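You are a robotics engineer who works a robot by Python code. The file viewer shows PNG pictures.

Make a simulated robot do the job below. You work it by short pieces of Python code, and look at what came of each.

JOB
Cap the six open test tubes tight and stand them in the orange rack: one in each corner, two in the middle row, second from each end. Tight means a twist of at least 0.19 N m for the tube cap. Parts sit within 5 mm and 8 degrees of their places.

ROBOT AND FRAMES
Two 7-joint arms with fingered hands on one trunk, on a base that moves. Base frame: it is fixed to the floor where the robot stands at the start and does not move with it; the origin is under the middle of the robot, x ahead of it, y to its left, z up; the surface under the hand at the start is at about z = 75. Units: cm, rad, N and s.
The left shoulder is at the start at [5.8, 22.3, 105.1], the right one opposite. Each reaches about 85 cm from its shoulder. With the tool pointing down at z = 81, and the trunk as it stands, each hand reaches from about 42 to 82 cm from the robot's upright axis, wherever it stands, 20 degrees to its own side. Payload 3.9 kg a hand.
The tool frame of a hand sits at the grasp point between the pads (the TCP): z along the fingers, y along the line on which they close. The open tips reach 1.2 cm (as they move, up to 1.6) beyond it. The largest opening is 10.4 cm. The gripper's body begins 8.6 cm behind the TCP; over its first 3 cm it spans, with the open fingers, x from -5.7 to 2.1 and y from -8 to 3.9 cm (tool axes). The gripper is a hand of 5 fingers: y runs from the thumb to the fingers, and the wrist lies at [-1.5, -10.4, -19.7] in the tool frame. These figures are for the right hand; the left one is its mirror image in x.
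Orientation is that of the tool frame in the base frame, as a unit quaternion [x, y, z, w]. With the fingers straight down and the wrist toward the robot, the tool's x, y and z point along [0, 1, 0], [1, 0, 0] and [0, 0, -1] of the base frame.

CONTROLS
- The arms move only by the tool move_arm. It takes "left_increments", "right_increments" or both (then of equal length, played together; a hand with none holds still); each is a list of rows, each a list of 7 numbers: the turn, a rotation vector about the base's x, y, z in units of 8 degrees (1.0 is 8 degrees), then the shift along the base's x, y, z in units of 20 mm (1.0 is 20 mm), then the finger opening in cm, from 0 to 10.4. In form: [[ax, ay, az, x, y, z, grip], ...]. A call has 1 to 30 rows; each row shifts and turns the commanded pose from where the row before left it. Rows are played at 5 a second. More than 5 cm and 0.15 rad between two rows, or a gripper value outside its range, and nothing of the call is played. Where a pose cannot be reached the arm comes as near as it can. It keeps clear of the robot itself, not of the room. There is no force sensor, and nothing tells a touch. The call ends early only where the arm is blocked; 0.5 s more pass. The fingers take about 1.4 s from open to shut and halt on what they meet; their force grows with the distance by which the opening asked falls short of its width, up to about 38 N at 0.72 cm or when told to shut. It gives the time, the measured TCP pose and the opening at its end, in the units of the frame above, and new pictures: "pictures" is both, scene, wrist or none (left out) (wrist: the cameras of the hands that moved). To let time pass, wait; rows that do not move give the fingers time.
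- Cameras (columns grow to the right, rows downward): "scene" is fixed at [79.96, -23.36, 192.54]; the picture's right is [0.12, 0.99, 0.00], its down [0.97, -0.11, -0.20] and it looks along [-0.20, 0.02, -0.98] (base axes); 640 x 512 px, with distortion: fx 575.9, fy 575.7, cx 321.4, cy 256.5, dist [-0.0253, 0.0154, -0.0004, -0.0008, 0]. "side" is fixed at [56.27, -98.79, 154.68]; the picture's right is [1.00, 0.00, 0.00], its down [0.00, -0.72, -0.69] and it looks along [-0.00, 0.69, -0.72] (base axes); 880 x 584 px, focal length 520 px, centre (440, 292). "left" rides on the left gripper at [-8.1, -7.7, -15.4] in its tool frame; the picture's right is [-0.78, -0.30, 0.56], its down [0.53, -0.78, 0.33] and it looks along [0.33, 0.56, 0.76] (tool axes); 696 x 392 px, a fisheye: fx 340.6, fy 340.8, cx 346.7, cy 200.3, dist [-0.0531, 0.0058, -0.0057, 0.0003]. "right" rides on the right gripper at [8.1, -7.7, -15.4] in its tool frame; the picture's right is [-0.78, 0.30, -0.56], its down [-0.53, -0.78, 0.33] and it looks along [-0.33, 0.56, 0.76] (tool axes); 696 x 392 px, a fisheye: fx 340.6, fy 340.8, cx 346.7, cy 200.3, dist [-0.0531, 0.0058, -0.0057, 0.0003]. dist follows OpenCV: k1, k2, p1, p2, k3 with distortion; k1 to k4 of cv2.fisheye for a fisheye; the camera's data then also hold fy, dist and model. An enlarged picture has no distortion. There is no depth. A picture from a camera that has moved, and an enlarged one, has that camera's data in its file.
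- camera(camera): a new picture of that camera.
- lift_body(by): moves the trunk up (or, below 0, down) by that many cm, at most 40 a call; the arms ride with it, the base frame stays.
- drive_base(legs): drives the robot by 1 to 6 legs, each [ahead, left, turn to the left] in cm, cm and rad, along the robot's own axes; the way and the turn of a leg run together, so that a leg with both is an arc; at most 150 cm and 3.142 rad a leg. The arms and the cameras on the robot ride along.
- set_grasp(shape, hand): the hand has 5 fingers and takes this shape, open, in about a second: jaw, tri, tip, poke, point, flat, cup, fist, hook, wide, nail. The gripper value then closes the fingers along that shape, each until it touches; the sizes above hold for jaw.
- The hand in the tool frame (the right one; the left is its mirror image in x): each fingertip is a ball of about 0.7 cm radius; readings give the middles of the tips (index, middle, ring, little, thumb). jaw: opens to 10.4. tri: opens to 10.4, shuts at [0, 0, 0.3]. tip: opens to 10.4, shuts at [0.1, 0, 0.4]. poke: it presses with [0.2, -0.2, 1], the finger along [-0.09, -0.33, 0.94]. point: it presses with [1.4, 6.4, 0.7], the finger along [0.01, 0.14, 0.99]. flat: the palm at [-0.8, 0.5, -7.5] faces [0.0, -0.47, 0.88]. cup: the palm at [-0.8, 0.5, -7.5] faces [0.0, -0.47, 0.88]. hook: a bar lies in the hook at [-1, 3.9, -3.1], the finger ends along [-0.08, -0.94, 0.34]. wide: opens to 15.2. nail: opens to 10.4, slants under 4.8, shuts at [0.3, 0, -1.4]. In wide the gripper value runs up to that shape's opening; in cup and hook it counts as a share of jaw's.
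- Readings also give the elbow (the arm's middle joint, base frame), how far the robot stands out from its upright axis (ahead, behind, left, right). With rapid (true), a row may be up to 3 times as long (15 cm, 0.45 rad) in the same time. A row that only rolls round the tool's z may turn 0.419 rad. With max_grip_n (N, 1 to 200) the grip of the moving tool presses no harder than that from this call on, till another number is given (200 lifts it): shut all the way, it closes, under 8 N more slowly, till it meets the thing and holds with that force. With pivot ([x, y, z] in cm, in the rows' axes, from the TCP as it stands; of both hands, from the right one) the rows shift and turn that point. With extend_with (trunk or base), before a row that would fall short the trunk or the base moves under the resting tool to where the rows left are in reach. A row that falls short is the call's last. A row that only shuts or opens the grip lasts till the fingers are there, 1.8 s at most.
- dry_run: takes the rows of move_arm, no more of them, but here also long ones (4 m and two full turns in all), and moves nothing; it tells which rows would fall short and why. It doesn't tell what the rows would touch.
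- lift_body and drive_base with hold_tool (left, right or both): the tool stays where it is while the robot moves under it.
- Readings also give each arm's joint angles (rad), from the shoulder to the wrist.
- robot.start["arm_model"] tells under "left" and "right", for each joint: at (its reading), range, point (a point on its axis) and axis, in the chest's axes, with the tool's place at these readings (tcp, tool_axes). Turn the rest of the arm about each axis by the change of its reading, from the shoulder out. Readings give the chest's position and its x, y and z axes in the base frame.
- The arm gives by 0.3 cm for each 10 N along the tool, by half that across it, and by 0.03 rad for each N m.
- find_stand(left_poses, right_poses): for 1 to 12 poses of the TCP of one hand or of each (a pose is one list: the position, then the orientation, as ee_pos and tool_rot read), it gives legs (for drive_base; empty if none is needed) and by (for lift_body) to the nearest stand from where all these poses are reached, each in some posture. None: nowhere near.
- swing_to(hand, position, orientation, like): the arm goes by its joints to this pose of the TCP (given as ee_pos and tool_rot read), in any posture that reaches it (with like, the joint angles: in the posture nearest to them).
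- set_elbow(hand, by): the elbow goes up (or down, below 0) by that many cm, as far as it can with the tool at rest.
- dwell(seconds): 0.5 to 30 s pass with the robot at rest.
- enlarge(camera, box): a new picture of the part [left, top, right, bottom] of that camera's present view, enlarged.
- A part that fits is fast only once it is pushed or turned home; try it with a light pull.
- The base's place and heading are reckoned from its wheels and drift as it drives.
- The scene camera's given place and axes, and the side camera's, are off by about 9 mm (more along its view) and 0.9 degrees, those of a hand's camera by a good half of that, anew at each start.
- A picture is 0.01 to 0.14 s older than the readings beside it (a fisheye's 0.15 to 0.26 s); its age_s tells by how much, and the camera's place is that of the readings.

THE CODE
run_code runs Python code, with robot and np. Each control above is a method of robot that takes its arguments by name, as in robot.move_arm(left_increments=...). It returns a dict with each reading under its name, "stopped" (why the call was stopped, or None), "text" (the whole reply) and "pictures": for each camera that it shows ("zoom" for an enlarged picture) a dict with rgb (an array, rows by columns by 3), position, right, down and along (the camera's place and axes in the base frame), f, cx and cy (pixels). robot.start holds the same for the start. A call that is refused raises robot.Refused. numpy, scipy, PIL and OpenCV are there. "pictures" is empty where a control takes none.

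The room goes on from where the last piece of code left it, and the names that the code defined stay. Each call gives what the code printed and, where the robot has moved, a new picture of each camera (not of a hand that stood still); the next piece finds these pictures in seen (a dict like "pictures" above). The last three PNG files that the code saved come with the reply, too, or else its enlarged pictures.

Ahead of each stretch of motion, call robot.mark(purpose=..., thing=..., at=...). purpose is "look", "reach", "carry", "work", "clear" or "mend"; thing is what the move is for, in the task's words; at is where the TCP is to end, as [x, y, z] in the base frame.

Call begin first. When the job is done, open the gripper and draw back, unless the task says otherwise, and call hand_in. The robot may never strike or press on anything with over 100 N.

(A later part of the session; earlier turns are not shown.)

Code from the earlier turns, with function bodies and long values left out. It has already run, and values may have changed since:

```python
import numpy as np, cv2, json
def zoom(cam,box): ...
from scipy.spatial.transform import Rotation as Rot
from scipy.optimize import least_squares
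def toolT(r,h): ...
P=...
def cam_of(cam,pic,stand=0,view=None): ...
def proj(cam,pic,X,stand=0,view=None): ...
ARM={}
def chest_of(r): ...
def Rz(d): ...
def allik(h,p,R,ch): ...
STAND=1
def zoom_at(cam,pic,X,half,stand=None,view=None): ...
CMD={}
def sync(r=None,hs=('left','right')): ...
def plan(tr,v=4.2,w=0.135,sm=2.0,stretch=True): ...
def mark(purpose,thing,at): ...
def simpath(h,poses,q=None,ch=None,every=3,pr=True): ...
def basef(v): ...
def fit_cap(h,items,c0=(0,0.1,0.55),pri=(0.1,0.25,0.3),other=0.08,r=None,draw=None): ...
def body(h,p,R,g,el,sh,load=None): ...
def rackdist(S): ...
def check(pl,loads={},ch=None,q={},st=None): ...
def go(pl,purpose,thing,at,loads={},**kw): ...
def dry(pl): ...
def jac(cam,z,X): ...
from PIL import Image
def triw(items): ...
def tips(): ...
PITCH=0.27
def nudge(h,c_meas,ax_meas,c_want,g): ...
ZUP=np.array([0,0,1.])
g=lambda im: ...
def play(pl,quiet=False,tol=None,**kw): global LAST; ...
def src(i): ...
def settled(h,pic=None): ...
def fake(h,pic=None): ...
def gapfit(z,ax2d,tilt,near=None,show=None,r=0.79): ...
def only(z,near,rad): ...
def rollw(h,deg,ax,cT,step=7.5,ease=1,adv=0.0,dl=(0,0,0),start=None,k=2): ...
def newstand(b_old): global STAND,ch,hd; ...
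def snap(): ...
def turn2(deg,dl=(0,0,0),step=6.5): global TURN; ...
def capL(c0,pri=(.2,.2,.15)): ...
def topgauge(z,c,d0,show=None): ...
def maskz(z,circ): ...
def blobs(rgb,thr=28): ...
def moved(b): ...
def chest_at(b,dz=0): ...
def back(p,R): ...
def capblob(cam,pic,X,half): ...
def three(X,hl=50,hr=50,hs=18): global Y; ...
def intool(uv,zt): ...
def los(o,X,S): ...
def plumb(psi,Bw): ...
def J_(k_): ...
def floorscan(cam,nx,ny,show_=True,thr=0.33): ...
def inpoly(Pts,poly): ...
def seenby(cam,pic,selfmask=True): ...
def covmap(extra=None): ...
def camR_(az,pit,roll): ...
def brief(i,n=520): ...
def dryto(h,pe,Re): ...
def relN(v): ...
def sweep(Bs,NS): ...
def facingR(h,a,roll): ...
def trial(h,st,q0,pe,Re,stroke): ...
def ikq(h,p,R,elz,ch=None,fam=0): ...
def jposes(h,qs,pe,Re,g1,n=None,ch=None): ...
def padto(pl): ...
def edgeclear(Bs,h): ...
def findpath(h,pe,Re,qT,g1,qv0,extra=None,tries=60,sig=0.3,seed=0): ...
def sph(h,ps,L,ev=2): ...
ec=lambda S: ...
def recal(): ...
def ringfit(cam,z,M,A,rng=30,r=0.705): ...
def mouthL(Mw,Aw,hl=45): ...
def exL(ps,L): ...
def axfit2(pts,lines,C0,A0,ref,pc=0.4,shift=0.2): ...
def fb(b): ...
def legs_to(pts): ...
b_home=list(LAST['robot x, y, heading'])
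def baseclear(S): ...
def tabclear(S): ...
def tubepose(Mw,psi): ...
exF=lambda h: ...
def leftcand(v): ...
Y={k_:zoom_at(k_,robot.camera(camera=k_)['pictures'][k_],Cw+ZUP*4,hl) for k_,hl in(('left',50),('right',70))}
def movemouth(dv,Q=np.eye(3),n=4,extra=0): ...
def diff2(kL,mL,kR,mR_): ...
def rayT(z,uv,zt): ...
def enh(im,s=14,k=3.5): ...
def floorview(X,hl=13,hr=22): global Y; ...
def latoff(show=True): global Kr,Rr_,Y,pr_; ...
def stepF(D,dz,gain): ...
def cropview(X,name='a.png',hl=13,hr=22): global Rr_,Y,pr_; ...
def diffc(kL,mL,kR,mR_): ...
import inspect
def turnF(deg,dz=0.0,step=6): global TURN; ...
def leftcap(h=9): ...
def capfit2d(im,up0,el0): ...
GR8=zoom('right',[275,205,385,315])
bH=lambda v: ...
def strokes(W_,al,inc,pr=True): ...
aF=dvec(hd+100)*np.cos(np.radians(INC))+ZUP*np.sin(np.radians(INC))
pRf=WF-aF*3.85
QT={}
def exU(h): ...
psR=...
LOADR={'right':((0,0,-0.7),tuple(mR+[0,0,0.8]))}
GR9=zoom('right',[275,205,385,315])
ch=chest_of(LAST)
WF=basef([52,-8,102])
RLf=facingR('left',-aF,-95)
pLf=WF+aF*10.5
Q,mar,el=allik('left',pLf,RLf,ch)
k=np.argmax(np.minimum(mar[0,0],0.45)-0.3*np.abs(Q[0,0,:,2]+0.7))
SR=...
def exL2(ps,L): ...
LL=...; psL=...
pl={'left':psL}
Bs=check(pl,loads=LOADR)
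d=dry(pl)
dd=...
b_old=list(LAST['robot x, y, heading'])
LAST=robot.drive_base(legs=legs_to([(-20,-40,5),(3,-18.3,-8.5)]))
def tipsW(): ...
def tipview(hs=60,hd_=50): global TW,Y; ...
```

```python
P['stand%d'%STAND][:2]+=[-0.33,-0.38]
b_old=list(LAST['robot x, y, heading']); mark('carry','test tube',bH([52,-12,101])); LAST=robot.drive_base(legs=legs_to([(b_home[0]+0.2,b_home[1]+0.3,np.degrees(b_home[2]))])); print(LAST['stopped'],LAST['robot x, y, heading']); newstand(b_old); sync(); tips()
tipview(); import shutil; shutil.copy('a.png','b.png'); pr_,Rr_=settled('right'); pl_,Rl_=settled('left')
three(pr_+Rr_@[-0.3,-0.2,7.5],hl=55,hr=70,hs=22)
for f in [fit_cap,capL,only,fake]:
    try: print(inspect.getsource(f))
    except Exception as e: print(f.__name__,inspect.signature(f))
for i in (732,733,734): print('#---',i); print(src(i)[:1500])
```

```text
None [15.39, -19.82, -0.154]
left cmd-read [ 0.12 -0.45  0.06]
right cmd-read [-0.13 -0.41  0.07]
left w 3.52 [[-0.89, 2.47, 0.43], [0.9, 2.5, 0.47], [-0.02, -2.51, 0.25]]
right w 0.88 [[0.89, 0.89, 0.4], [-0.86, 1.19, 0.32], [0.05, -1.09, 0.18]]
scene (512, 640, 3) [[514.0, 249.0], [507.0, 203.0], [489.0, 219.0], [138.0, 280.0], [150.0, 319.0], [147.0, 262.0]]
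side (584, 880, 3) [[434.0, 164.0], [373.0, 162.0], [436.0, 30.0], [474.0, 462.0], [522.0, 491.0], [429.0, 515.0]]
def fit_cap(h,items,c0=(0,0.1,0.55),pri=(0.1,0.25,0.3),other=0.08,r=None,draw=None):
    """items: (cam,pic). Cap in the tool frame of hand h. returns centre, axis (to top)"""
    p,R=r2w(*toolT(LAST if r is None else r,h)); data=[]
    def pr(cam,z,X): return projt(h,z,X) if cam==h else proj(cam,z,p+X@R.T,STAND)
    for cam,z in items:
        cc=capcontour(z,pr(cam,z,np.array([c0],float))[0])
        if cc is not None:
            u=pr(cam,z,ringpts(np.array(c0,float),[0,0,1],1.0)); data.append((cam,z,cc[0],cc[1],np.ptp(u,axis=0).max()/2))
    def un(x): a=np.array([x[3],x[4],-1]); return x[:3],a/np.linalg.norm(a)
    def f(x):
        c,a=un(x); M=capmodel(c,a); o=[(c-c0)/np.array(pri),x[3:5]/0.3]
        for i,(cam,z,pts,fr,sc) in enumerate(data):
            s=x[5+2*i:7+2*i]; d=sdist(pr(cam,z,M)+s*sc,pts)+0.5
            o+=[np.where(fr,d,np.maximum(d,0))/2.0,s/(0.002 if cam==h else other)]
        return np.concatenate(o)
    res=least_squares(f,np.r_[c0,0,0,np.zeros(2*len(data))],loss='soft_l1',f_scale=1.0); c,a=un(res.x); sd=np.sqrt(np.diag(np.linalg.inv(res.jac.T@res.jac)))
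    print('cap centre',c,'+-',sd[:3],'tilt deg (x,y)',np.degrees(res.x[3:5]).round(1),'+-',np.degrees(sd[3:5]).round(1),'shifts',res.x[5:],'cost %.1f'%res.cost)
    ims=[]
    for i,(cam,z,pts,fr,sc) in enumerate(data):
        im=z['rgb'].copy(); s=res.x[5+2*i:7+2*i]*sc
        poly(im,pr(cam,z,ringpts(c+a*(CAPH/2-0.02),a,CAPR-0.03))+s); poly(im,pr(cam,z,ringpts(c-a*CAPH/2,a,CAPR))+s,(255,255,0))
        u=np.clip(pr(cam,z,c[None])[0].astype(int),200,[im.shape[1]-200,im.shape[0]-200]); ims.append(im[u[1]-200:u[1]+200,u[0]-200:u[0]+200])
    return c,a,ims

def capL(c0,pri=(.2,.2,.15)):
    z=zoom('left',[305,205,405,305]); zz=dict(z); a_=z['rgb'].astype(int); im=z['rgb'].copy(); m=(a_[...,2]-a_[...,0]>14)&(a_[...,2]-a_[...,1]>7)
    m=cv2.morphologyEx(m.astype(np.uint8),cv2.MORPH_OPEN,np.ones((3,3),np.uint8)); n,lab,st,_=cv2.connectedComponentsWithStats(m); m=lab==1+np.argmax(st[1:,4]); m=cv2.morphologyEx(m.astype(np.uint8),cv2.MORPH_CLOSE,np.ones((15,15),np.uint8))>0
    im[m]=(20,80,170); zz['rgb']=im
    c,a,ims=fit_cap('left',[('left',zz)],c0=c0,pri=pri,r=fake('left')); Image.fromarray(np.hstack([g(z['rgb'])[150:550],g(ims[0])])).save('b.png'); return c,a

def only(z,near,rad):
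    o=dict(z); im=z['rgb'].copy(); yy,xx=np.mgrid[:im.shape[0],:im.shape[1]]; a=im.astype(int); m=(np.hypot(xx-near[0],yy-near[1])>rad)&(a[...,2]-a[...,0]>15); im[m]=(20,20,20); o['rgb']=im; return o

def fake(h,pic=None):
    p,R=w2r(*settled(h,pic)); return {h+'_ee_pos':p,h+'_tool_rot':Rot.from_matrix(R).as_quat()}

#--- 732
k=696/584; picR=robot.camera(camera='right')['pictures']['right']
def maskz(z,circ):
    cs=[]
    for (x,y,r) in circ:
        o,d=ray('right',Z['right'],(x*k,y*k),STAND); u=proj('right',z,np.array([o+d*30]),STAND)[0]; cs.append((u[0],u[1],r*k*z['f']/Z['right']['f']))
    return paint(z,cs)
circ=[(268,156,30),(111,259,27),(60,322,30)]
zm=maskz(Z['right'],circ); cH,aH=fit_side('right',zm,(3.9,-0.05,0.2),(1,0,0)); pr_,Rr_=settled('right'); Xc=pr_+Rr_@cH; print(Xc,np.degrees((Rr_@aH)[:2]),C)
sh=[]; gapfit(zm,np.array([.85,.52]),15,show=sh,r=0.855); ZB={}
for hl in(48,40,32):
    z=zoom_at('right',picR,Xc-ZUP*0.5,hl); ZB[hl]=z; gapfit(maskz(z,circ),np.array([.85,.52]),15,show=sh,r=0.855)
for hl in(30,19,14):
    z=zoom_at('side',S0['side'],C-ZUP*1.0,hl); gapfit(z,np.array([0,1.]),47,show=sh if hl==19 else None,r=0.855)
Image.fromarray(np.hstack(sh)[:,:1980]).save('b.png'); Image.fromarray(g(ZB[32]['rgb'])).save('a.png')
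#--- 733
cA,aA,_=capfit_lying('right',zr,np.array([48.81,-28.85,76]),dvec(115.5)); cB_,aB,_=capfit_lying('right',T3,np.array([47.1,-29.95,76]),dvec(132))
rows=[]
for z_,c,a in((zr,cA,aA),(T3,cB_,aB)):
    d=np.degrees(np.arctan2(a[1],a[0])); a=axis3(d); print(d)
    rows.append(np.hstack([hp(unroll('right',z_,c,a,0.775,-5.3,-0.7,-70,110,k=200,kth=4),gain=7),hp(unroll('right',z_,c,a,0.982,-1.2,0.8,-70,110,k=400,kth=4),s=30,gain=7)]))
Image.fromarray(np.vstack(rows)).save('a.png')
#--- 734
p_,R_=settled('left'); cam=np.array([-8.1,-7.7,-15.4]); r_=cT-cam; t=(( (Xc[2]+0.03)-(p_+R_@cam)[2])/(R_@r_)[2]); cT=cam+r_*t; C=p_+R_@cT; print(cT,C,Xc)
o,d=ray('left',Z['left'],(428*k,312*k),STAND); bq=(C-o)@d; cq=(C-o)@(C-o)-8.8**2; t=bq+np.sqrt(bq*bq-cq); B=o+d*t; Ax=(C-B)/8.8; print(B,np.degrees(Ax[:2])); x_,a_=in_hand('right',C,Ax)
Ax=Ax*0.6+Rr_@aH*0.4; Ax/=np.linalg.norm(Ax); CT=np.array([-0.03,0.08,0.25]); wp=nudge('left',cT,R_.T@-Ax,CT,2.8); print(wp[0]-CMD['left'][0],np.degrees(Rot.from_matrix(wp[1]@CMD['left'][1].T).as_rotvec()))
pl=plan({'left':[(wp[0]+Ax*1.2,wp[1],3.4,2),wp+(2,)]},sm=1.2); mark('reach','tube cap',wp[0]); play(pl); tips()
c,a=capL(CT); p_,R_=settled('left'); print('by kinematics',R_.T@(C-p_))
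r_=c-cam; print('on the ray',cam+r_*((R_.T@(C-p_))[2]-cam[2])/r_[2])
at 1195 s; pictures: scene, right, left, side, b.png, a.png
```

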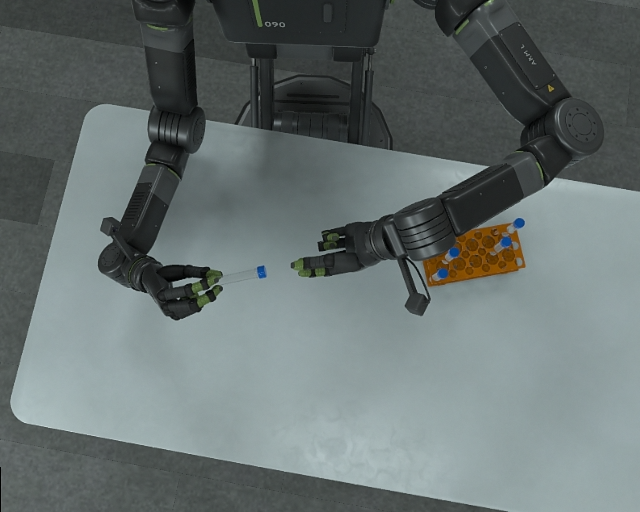

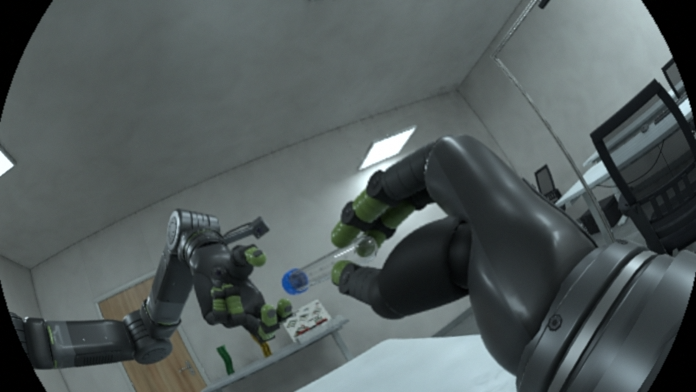

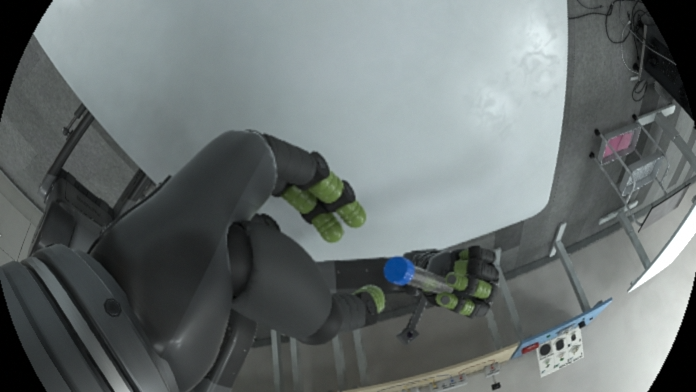

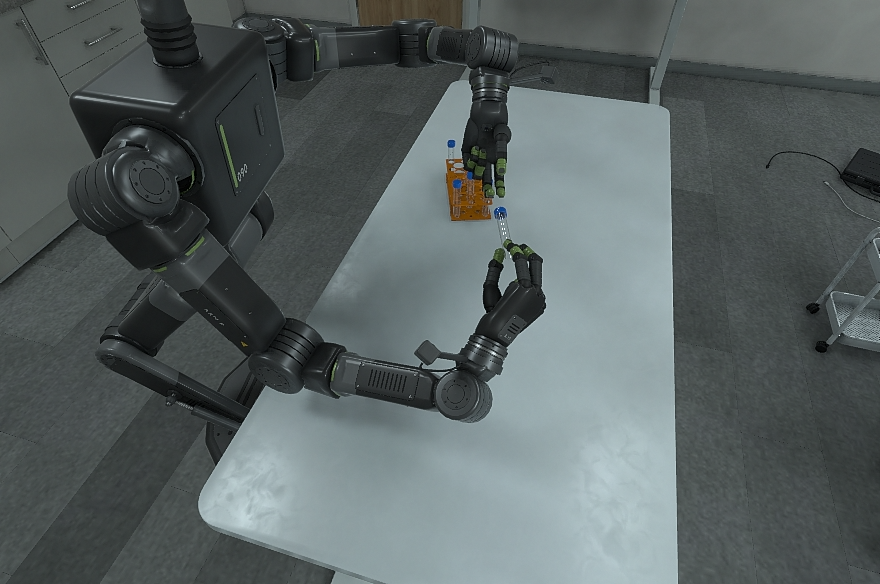

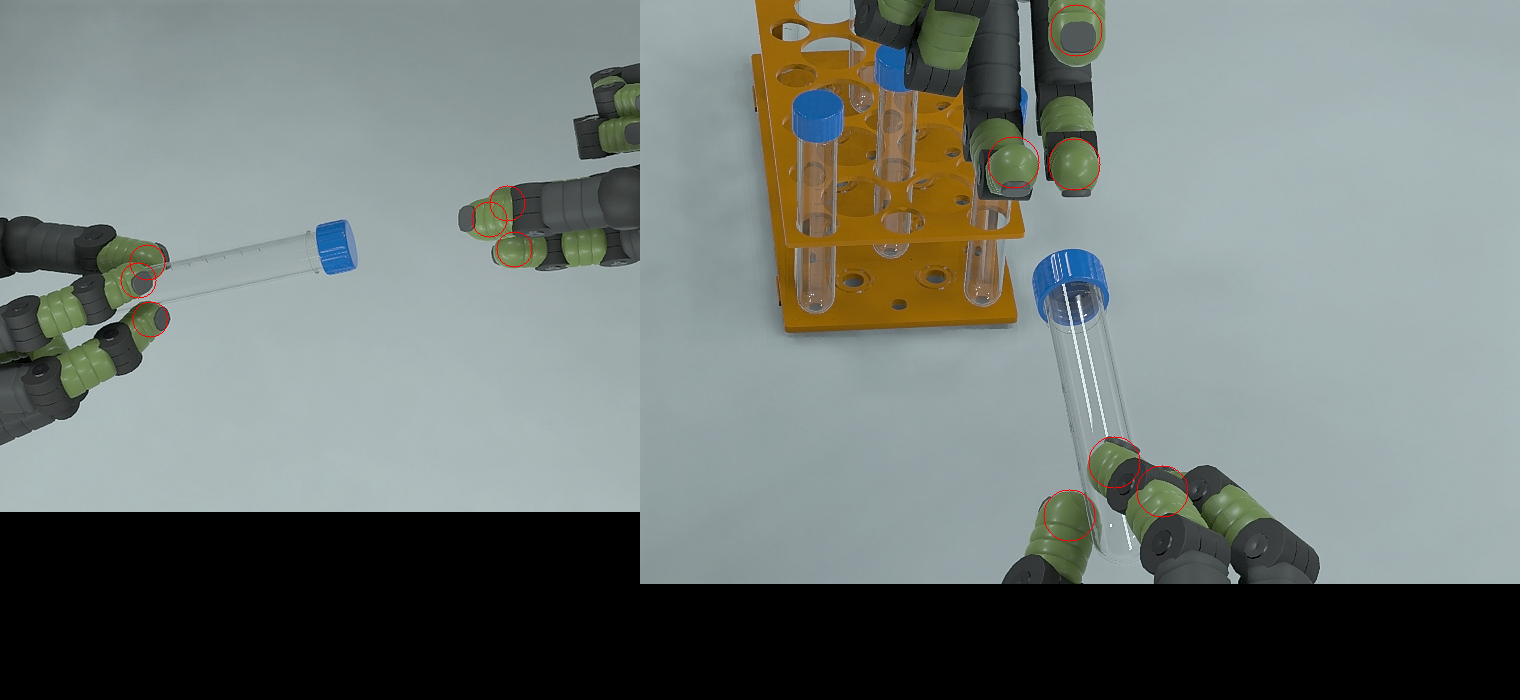

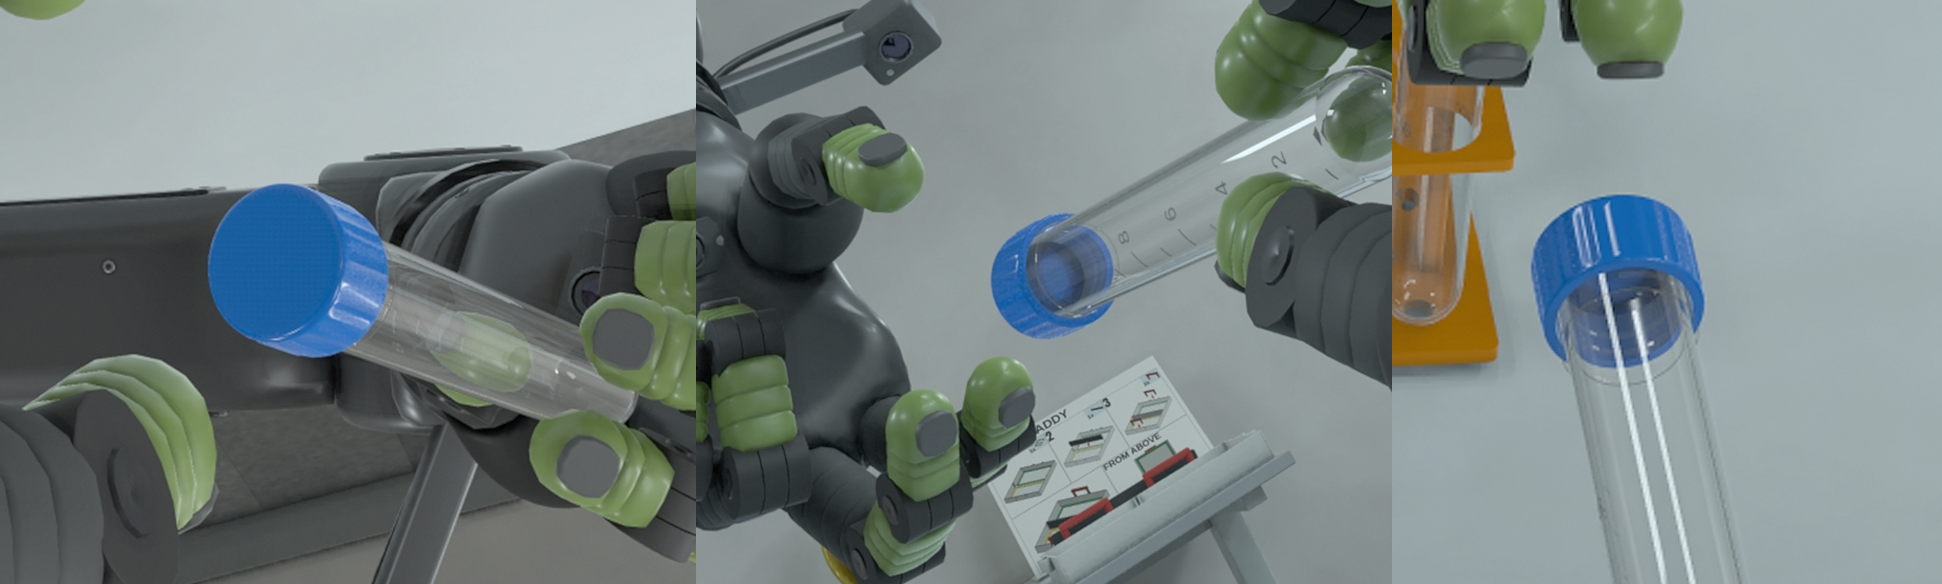

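```python
pr_,Rr_=settled('right'); pl_,Rl_=settled('left'); Cw=pr_+Rr_@[-0.25,-0.25,8.05]; c0=Rl_.T@(Cw-pl_); print(c0)
Y['scene']=zoom_at('scene',robot.camera(camera='scene')['pictures']['scene'],Cw,14)
zs=only(Y['side'],proj('side',Y['side'],Cw,STAND)[0],130)
c,a,ims=fit_cap('left',[('left',Y['left']),('right',Y['right']),('side',zs),('scene',Y['scene'])],c0=c0,pri=(.5,.5,.5),other=0.12,r=fake('left'))
Cw=pl_+Rl_@c; Aw=Rl_@a; print('cap in right',Rr_.T@(Cw-pr_),'axis in right',np.degrees((Rr_.T@Aw)[:2]),'in left',np.degrees(a[:2]))
Bw=pr_+Rr_@[0,0.0,-0.75]; A2=(Cw-Bw)/np.linalg.norm(Cw-Bw); print('axis via tail: in right',np.degrees((Rr_.T@A2)[:2]),'in left',np.degrees((Rl_.T@A2)[:2]),np.linalg.norm(Cw-Bw))
sh=[]
def gaugeS(C,A,cam='scene',half=11,show=None):
    z=zoom_at(cam,robot.camera(camera=cam)['pictures'][cam],C-A*0.4,half); u=proj(cam,z,np.array([C,C-A]),STAND); ax=u[1]-u[0]; ax/=np.linalg.norm(ax); e=C-cam_of(cam,z,STAND,None)[0]; e/=np.linalg.norm(e)
    return gapfit(z,ax,np.degrees(np.arcsin(-A@e)),near=u[0],show=show,r=0.855)
gaugeS(Cw,A2,show=sh); gaugeS(Cw,A2,half=14,show=sh)
Image.fromarray(np.hstack([g(i_) for i_ in ims])).save('a.png'); Image.fromarray(np.hstack(sh)).save('b.png')
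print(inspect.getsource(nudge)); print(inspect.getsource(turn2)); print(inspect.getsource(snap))
```

```text
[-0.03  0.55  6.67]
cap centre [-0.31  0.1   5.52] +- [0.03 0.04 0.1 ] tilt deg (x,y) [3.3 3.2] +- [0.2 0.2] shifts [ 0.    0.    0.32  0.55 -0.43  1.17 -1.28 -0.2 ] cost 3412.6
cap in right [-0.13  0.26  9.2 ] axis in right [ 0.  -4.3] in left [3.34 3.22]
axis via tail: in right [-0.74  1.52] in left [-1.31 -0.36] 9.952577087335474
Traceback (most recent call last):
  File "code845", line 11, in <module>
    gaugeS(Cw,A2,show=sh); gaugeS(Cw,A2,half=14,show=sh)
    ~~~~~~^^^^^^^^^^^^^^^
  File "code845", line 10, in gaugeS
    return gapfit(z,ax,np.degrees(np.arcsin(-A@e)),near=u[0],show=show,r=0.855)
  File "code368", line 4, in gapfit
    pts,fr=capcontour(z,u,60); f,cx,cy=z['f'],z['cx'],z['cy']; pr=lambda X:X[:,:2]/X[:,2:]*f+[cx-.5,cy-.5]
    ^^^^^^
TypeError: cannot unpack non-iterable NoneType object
at 1195 s; pictures: 4617_zoom.png, 4620_zoom.png
```

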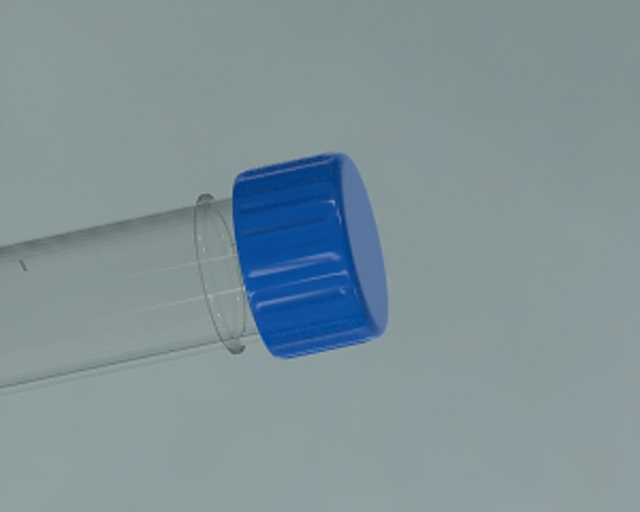

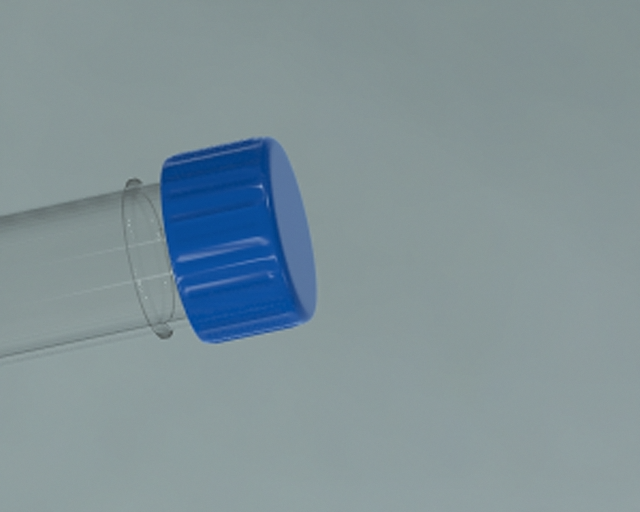

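```python
def blobc(z,near,rad=140):
    a=z['rgb'].astype(int); m=((a[...,2]-a[...,0]>35)&(a[...,2]-a[...,1]>12)).astype(np.uint8); n,lab,st,ce=cv2.connectedComponentsWithStats(m); i=min([i for i in range(1,n) if st[i,4]>300],key=lambda i:np.linalg.norm(ce[i]-near))
    yy,xx=np.nonzero(lab==i); hull=cv2.convexHull(np.c_[xx,yy].astype(np.int32)); M_=cv2.moments(hull); return np.array([M_['m10'],M_['m01']])/M_['m00']
def capW(X,cams=('left','right','side','scene'),hs={'left':50,'right':50,'side':20,'scene':20}):
    global Y; Y={}; obs=[]
    for k_ in cams:
        z=zoom_at(k_,robot.camera(camera=k_)['pictures'][k_],X,hs[k_]); Y[k_]=z; obs.append((k_,z,blobc(z,proj(k_,z,X,STAND)[0])))
    C=triw(obs); print('cap',C,{k_:np.linalg.lstsq(jac(k_,z,C),u-proj(k_,z,C,STAND)[0],rcond=None)[0].round(2) for k_,z,u in obs}); return C,obs
Cw,obs=capW(pr_+Rr_@[-0.25,-0.25,8.05]); print('in left',Rl_.T@(Cw-pl_),'in right',Rr_.T@(Cw-pr_))
Bw=pr_+Rr_@[0,0.0,-0.75]; A2=(Cw-Bw)/np.linalg.norm(Cw-Bw); print('axis via tail: in right',np.degrees((Rr_.T@A2)[:2]),'in left',np.degrees((Rl_.T@A2)[:2]),np.linalg.norm(Cw-Bw))
sh=[]
for hf in(20,17):
    try: gaugeS(Cw,A2,half=hf,show=sh)
    except Exception as e: print(e)
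if sh: Image.fromarray(np.hstack(sh)).save('b.png')
```

```text
tri [ 64.9  -31.96 102.13] resid [0.07, 0.13, 0.06, 0.05]
cap [ 64.9  -31.96 102.13] {'left': array([ 0.05, -0.04,  0.04]), 'right': array([-0.09,  0.05, -0.08]), 'side': array([0.02, 0.03, 0.04]), 'scene': array([ 0.02, -0.04, -0.  ])}
in left [0.15 0.64 6.87] in right [-0.18 -0.45  7.84]
axis via tail: in right [-1.22 -3.  ] in left [1.55 3.17] 8.606968029600127
collar line 0.992 below cap centre; tilt 10 cost 7 score 512
collar line 0.988 below cap centre; tilt 10 cost 12 score 472
at 1195 s; pictures: b.png
```

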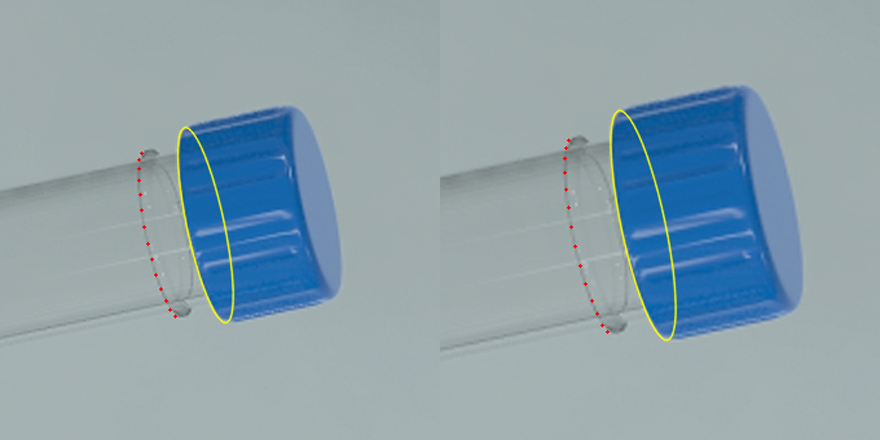

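```python
bR=np.array([0,0.0,-1.1]); Bw=pr_+Rr_@bR; A2=(Cw-Bw)/np.linalg.norm(Cw-Bw); CT=np.array([-0.03,0.08,0.33]); LOADR={'right':((0,0,-1.1),(-0.18,-0.45,7.84))}
wp=nudge('left',Rl_.T@(Cw-pl_),Rl_.T@-A2,CT,2.8); print(wp[0]-CMD['left'][0],np.degrees(Rot.from_matrix(wp[1]@CMD['left'][1].T).as_rotvec()))
pl=plan({'left':[(wp[0]+A2*2.5,wp[1],3.5,3),(wp[0]+A2*0.6,wp[1],3.1,2),wp+(2,)]},sm=1.2); Bs=check(pl); mark('reach','tube cap',wp[0]); play(pl); tips()
c,a=capL(CT); pl_,Rl_=settled('left'); ck=Rl_.T@(Cw-pl_); print('by kinematics',ck,np.degrees((Rl_.T@A2)[:2]))
cam=np.array([-8.1,-7.7,-15.4]); r_=c-cam; print('on the ray',cam+r_*(ck[2]-cam[2])/r_[2])
def faceview(X=None,name='a.png'):
    global Y; X=Cw if X is None else X
    Y={k_:zoom_at(k_,robot.camera(camera=k_)['pictures'][k_],X,h_) for k_,h_ in(('scene',24),('side',22),('right',45))}
    Image.fromarray(np.hstack([g(Y['scene']['rgb']),g(Y['side']['rgb'])[36:548,140:740],g(Y['right']['rgb'])[92:604,48:648]])).save(name)
faceview()
Ls=simpath('left',[(wp[0],wp[1]@Rz(d_),0) for d_ in range(0,241,10)],every=3); Ls=simpath('right',[(CMD['right'][0],CMD['right'][1]@Rz(d_),0) for d_ in range(0,181,10)],every=3)
```

```text
[-0.1  -6.35 -1.68] [-2.91 -0.37  1.73]
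left: arm-table 26.1 hand-table 22.1 rack 16.5(row 8) joint margin 0.14(j7) maxdq 0.03 ikerr 0.000 end q [ 1.4   0.58 -1.21  1.72  1.69 -1.07  2.86] elbow [ 51.  14. 108.]
left-right clearance [12.6 12.1 10.9  9.7  8.6  7.7  6.9  6.4  6.2  6. ]
left t=1197.4 pos [ 65.03 -31.55 102.19] err [ 0.27 -0.12 -0.06] rot err [ 0.01  0.   -0.01] grip 2.99
left w 2.99 [[-0.85, 2.05, 0.41], [0.92, 2.09, 0.41], [0.01, -2.19, 0.27]]
right w 0.97 [[0.89, 0.89, 0.4], [-0.96, 1.16, 0.28], [0.01, -1.2, 0.19]]
cap centre [-0.33 -0.12 -0.08] +- [0.01 0.02 0.03] tilt deg (x,y) [3.2 2.9] +- [0.8 0.7] shifts [0. 0.] cost 19.7
by kinematics [-0.01  0.18  0.27] [0.1 0.4]
on the ray [-0.15  0.06  0.27]
left 0 [ 1.39  0.58 -1.2   1.72  1.69 -1.08  2.86] el [ 51.  14. 108.] err 0.000 dq 0.01
left 3 [ 1.39  0.65 -1.28  1.93  1.22 -0.91  2.82] el [ 51.  16. 108.] err 0.000 dq 0.17
left 6 [ 1.3   0.68 -1.33  2.05  0.64 -0.79  2.8 ] el [ 50.  17. 106.] err 0.000 dq 0.20
left 9 [ 1.12  0.69 -1.3   2.06  0.04 -0.63  2.72] el [ 48.  17. 101.] err 0.000 dq 0.20
left 12 [ 0.85  0.64 -1.1   1.94 -0.61 -0.32  2.68] el [44. 16. 95.] err 0.000 dq 0.23
left 15 [ 0.47  0.25 -0.48  1.74 -1.04  0.4   2.31] el [37.  7. 85.] err 0.000 dq 0.26
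left 18 [ 0.53  0.1  -0.29  1.51 -0.95  0.92  1.73] el [38.  2. 86.] err 0.000 dq 0.17
left 21 [ 0.69  0.08 -0.27  1.3  -0.94  1.29  1.3 ] el [42.  1. 88.] err 0.000 dq 0.14
left 24 [ 0.85  0.09 -0.31  1.17 -1.02  1.56  0.9 ] el [46.  0. 92.] err 0.000 dq 0.13
right 0 [ 0.54  0.06  0.19  1.31  2.05 -1.31 -0.4 ] el [ 31. -47.  86.] err 0.000 dq 0.01
right 3 [ 0.47  0.23  0.05  1.53  1.87 -1.1   0.27] el [ 28. -52.  85.] err 0.000 dq 0.23
right 6 [ 0.53  0.43 -0.1   1.62  1.73 -1.12  0.94] el [ 28. -58.  88.] err 0.000 dq 0.21
right 9 [ 0.7   0.54 -0.25  1.55  1.72 -1.33  1.46] el [ 31. -61.  92.] err 0.000 dq 0.15
right 12 [ 0.91  0.54 -0.4   1.35  1.81 -1.62  1.84] el [ 35. -62.  96.] err 0.000 dq 0.12
right 15 [ 1.1   0.46 -0.52  1.04  1.93 -1.91  2.15] el [ 39. -60. 100.] err 0.000 dq 0.12
right 18 [ 1.34  0.5  -1.14  0.81  2.49 -1.94  2.36] el [ 41. -61. 106.] err 0.061 dq 0.16
at 1197 s; pictures: scene, left, side, b.png, a.png
```

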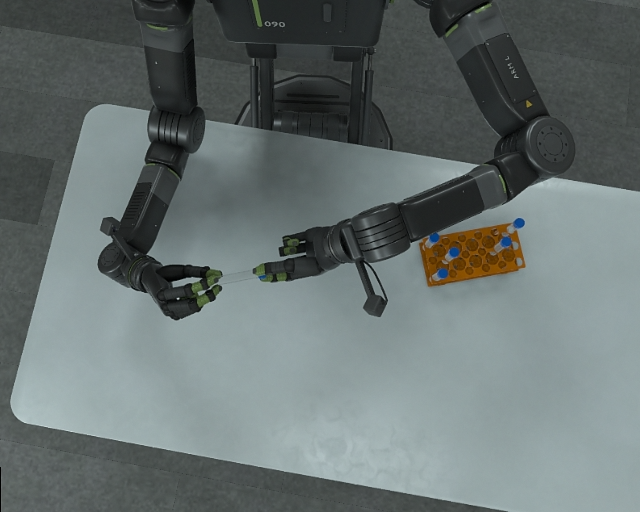

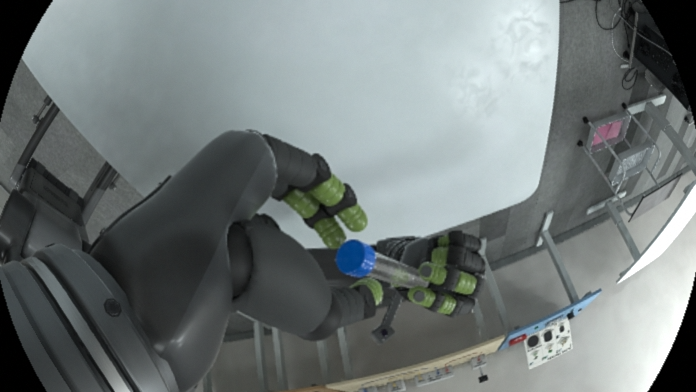

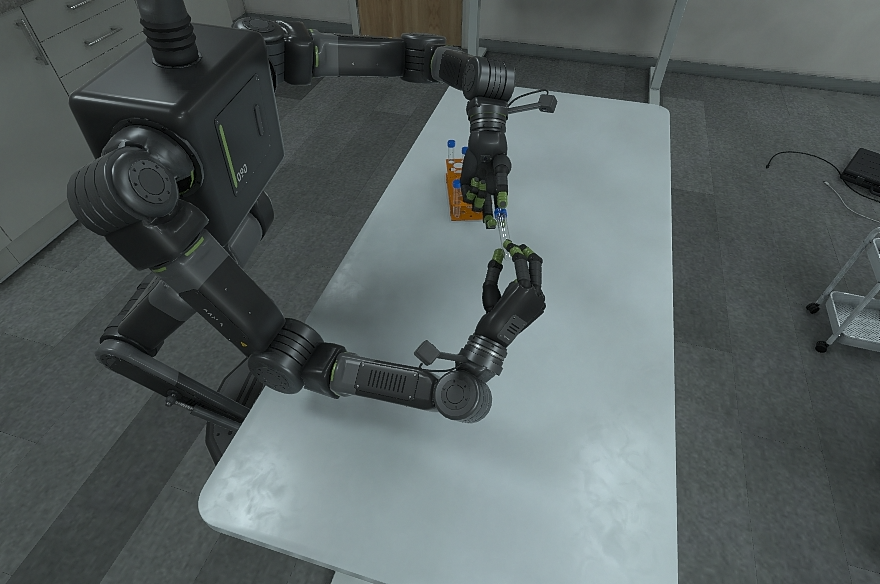

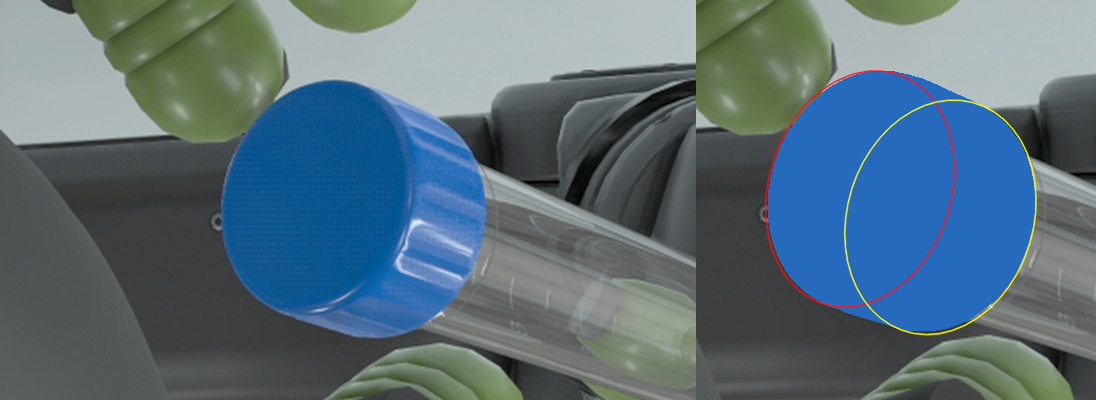

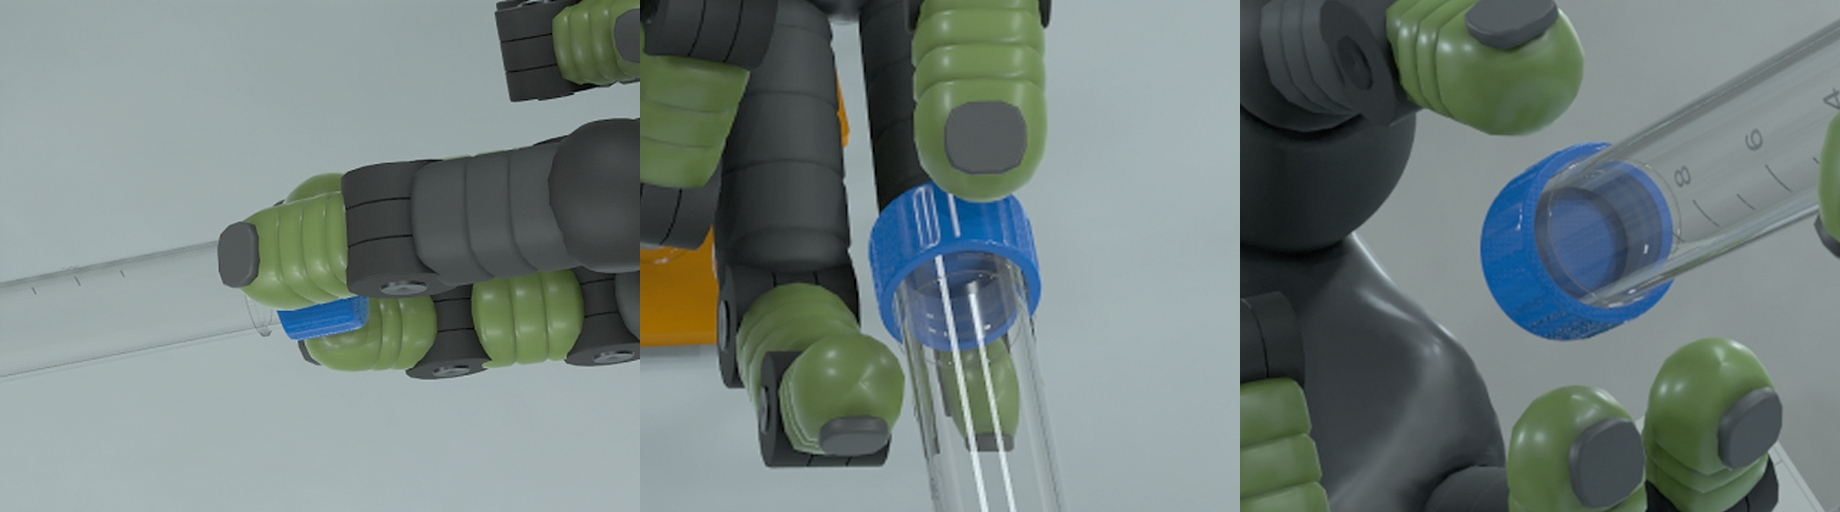

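```python
ft=np.array(LAST['left_fingertips'])[[0,1,4]]; Tw=pl_+ft@Rl_.T; R1=lambda x,y:np.array([x-1240+48,y+92.]); S1=lambda x,y:np.array([x-640+140,y+36.])
UR=proj('right',Y['right'],Tw,STAND); US=proj('side',Y['side'],Tw,STAND); print(UR.round(0),US.round(0))
dR=np.array([R1(1712,403),R1(1576,452),R1(1512,65)])-UR; dS=np.array([S1(843,397),S1(981,135)])-US[1:]; print(dR.round(0),dS.round(0))
ray_=c-cam; ray_/=np.linalg.norm(ray_)
def fb(b):
    X=pl_+Rl_@b; e=b-cam; return np.r_[(proj('right',Y['right'],X,STAND)[0]+dR.mean(0)-R1(1577,241))/6,(proj('side',Y['side'],X,STAND)[0]+dS.mean(0)-S1(955,266))/6,(e-ray_*(e@ray_))/0.05]
s=least_squares(fb,CT); print('cap in left',s.x,s.fun.round(1)); assert np.linalg.norm(s.x-CT)<0.45 and np.abs(dR-dR.mean(0)).max()<25
p,R=CMD['left']; q=p+R@(s.x-CT); mark('reach','tube cap',q); play({'left':[(p,R,2.8),(q,R,2.6),(q,R,2.4),(q,R,0.0)]},max_grip_n=8); tips()
c,a=capL(CT); faceview(); GR10=zoom('right',[275,205,385,315]); Image.fromarray(np.hstack([enh(GR9['rgb'],k=2),enh(GR10['rgb'],k=2)])).save('c.png')
```

```text
[[497. 462.]
 [361. 526.]
 [296. 123.]] [[490. 411.]
 [348. 410.]
 [482. 153.]]
[[23. 33.]
 [23. 18.]
 [24. 34.]] [[-5. 23.]
 [-1. 18.]]
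cap in left [-0.13 -0.    0.2 ] [ 1.4  0.5  0.4 -0.3  1.  -0.5 -0.2]
left t=1199.3 pos [ 65.07 -31.38 102.18] err [ 0.21 -0.08 -0.16] rot err [ 0.01 -0.   -0.  ] grip 1.31
left w 1.31 [[-0.85, 1.32, 0.39], [0.9, 1.16, 0.49], [-0.03, -1.6, 0.3]]
right w 0.97 [[0.88, 0.88, 0.26], [-0.96, 1.16, 0.28], [0.01, -1.2, 0.19]]
cap centre [-0.34 -0.22  0.13] +- [0.02 0.02 0.04] tilt deg (x,y) [-2.2 -6.1] +- [1.6 1.8] shifts [ 0. -0.] cost 6.0
at 1199 s; pictures: scene, left, side, b.png, a.png, c.png
```

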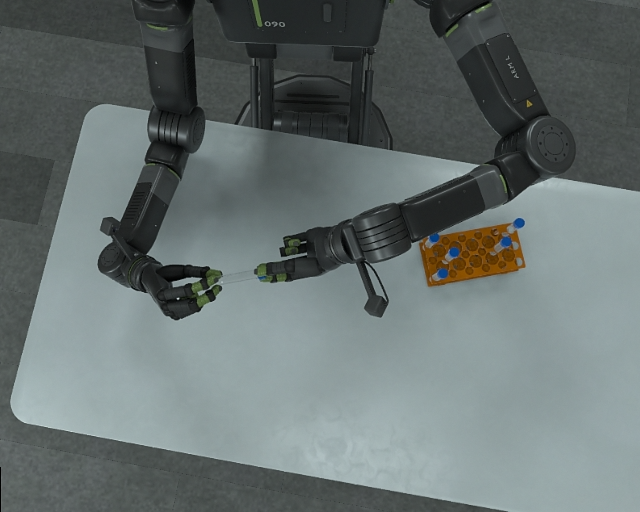

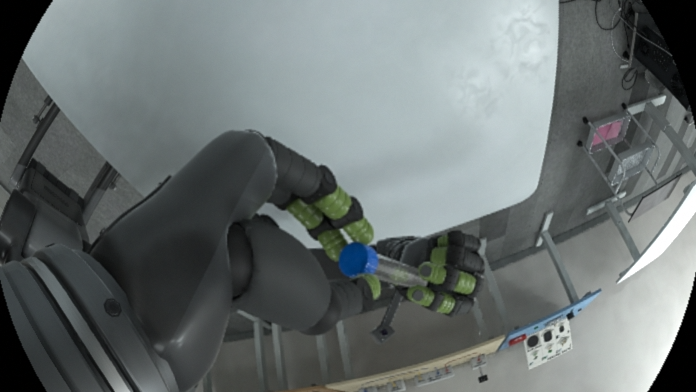

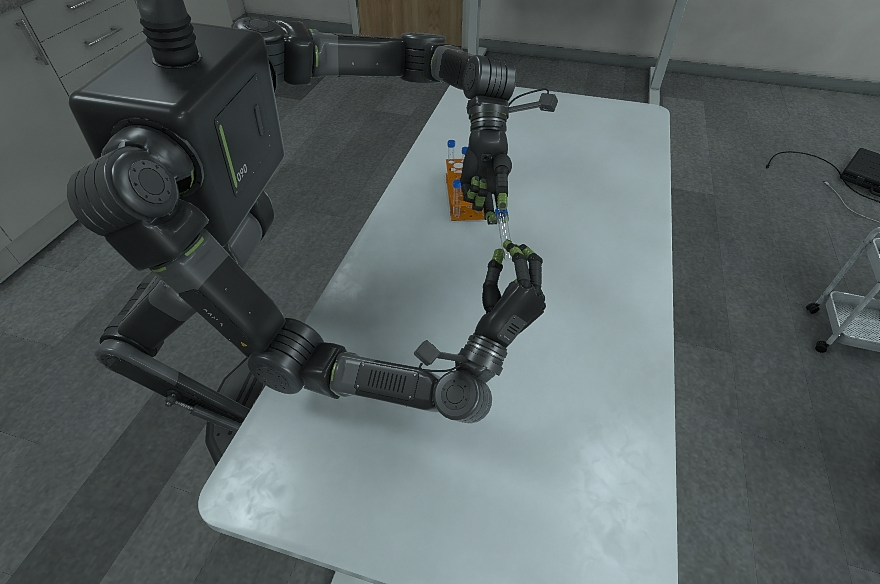

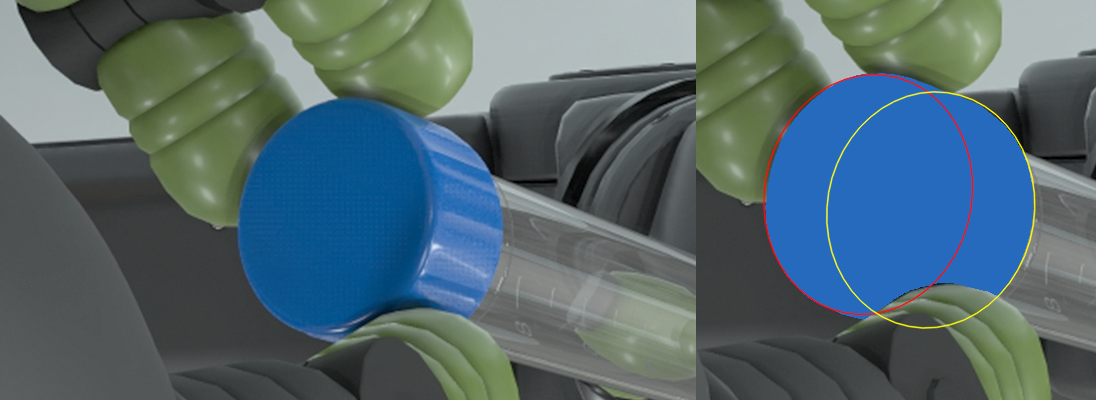

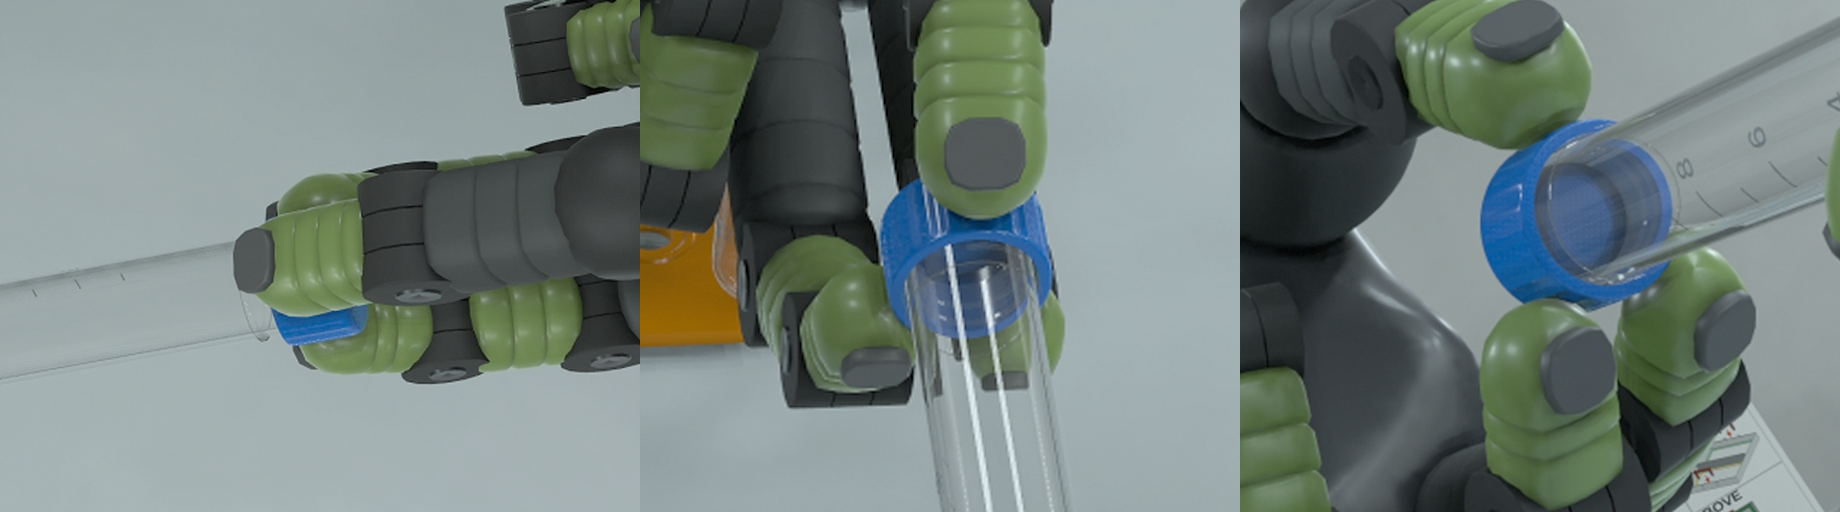

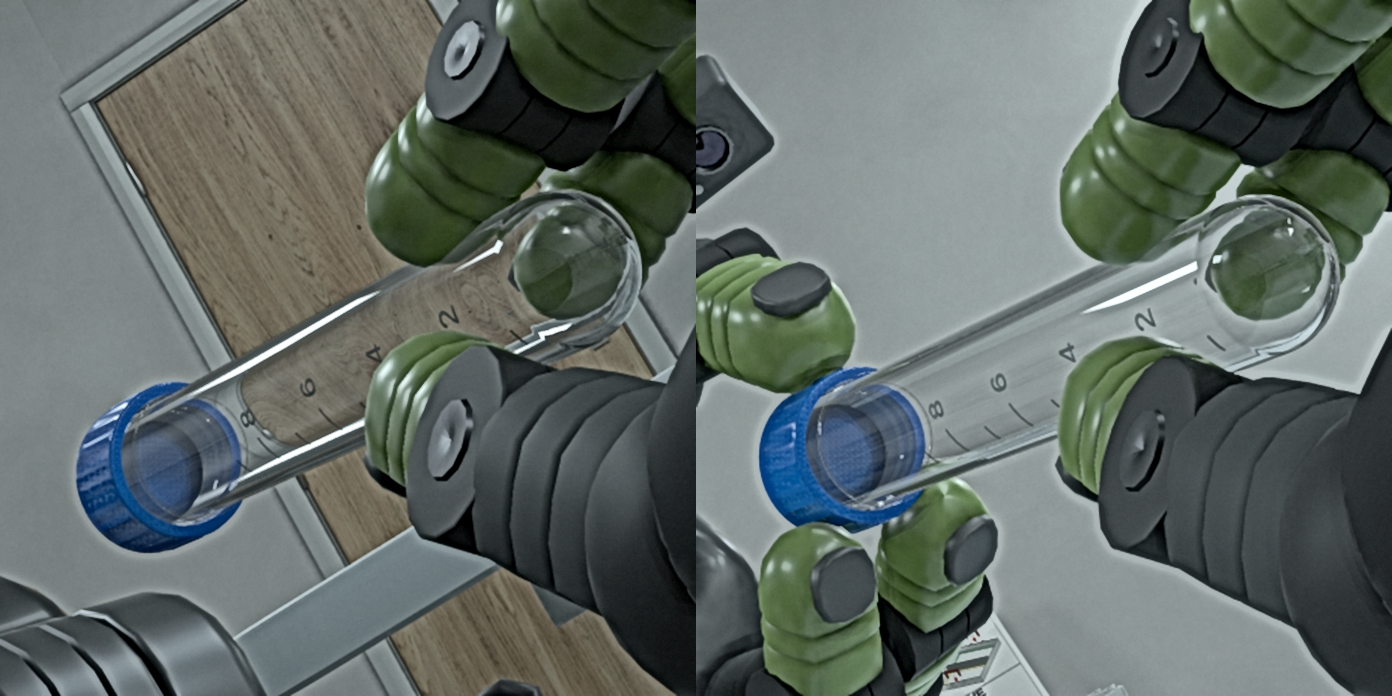

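```python
cT=np.array([-0.1,0.0,0.35]); tR=np.array([-0.12,0.08,0.25]); TURN=0; FV=[]
def faceaxis():
    pl_,Rl_=settled('left'); pr_,Rr_=settled('right'); C=pl_+Rl_@cT; B=pr_+Rr_@tR; return C,(C-B)/np.linalg.norm(C-B),np.linalg.norm(C-B)
def facesnap():
    C,A,d_=faceaxis(); zs=zoom_at('scene',robot.camera(camera='scene')['pictures']['scene'],C-A*1.0,20); zr=zoom('right',[275,205,385,315]); zl=zoom('left',[325,215,425,315])
    FV.append(dict(scene=zs,right=zr,left=zl,C=C,A=A)); rows=[np.hstack([g(f['scene']['rgb']),cv2.resize(g(f['right']['rgb']),(512,512),interpolation=cv2.INTER_AREA),cv2.resize(g(f['left']['rgb']),(512,512),interpolation=cv2.INTER_AREA)]) for f in FV[-3:]]
    Image.fromarray(np.vstack(rows)).save('a.png'); print('turn',TURN,'span %.2f'%d_,'axis in right',np.degrees((settled('right')[1].T@A)[:2]),'in left',np.degrees((settled('left')[1].T@A)[:2]))
def screw(dl,dr,extra=0.0,step=6.0):
    global TURN
    C,A,_=faceaxis(); n=max(dl,dr); adv=PITCH*(dl+dr)/360+extra; pl={}
    if dl: pl['left']=rollw('left',dl,A,cT,step=step*dl/n,adv=adv*dl/(dl+dr))
    if dr: pl['right']=rollw('right',dr,-A,tR,step=step*dr/n,adv=adv*dr/(dl+dr))
    pl=padto(pl); Bs=check(pl)
    for h in pl: assert min(rackdist(np.vstack(x)) for x in Bs[h])>3
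    mark('work','tube cap',pl['left'][-1][0] if dl else pl['right'][-1][0]); play(pl); TURN+=dl+dr; tips(); print(LAST['left_joint angles'],LAST['right_joint angles'],LAST['left_elbow']); facesnap()
facesnap(); screw(35,35)
```

```text
turn 0 span 7.79 axis in right [-0.67 -2.44] in left [ 0.19 -0.31]
left: arm-table 25.8 hand-table 22.6 rack 16.3(row 7) joint margin 0.15(j7) maxdq 0.10 ikerr 0.000 end q [ 1.39  0.65 -1.29  1.95  1.15 -0.89  2.8 ] elbow [ 50.  16. 108.]
right: arm-table 3.3 hand-table 9.5 rack 40.8(row 0) joint margin 0.47(j2) maxdq 0.14 ikerr 0.000 end q [ 0.47  0.27  0.02  1.58  1.81 -1.07  0.4 ] elbow [ 27. -53.  86.]
left-right clearance [6.1 6.1 6.1 6.1 6.2 6.1 6.1 6.1]
left t=1201.3 pos [ 65.07 -31.53 102.15] err [ 0.19 -0.21 -0.12] rot err [ 0.  0. -0.] grip 1.31
right t=1201.3 pos [ 65.4  -39.61 101.14] err [-0.05 -0.01 -0.13] rot err [ 0. -0.  0.] grip 1.06
left w 1.31 [[-0.85, 1.32, 0.39], [0.87, 1.06, 0.34], [-0.03, -1.6, 0.3]]
right w 1.06 [[0.89, 0.78, 0.28], [-0.83, 1.19, 0.37], [-0.06, -1.07, 0.23]]
[1.396, 0.654, -1.297, 1.943, 1.157, -0.883, 2.8] [0.468, 0.367, -0.073, 1.583, 1.92, -0.979, 0.368] [50.74, 15.92, 107.83]
turn 70 span 7.90 axis in right [ 0.82 -1.75] in left [-1.08 -1.71]
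at 1201 s; pictures: scene, right, left, side, a.png
```

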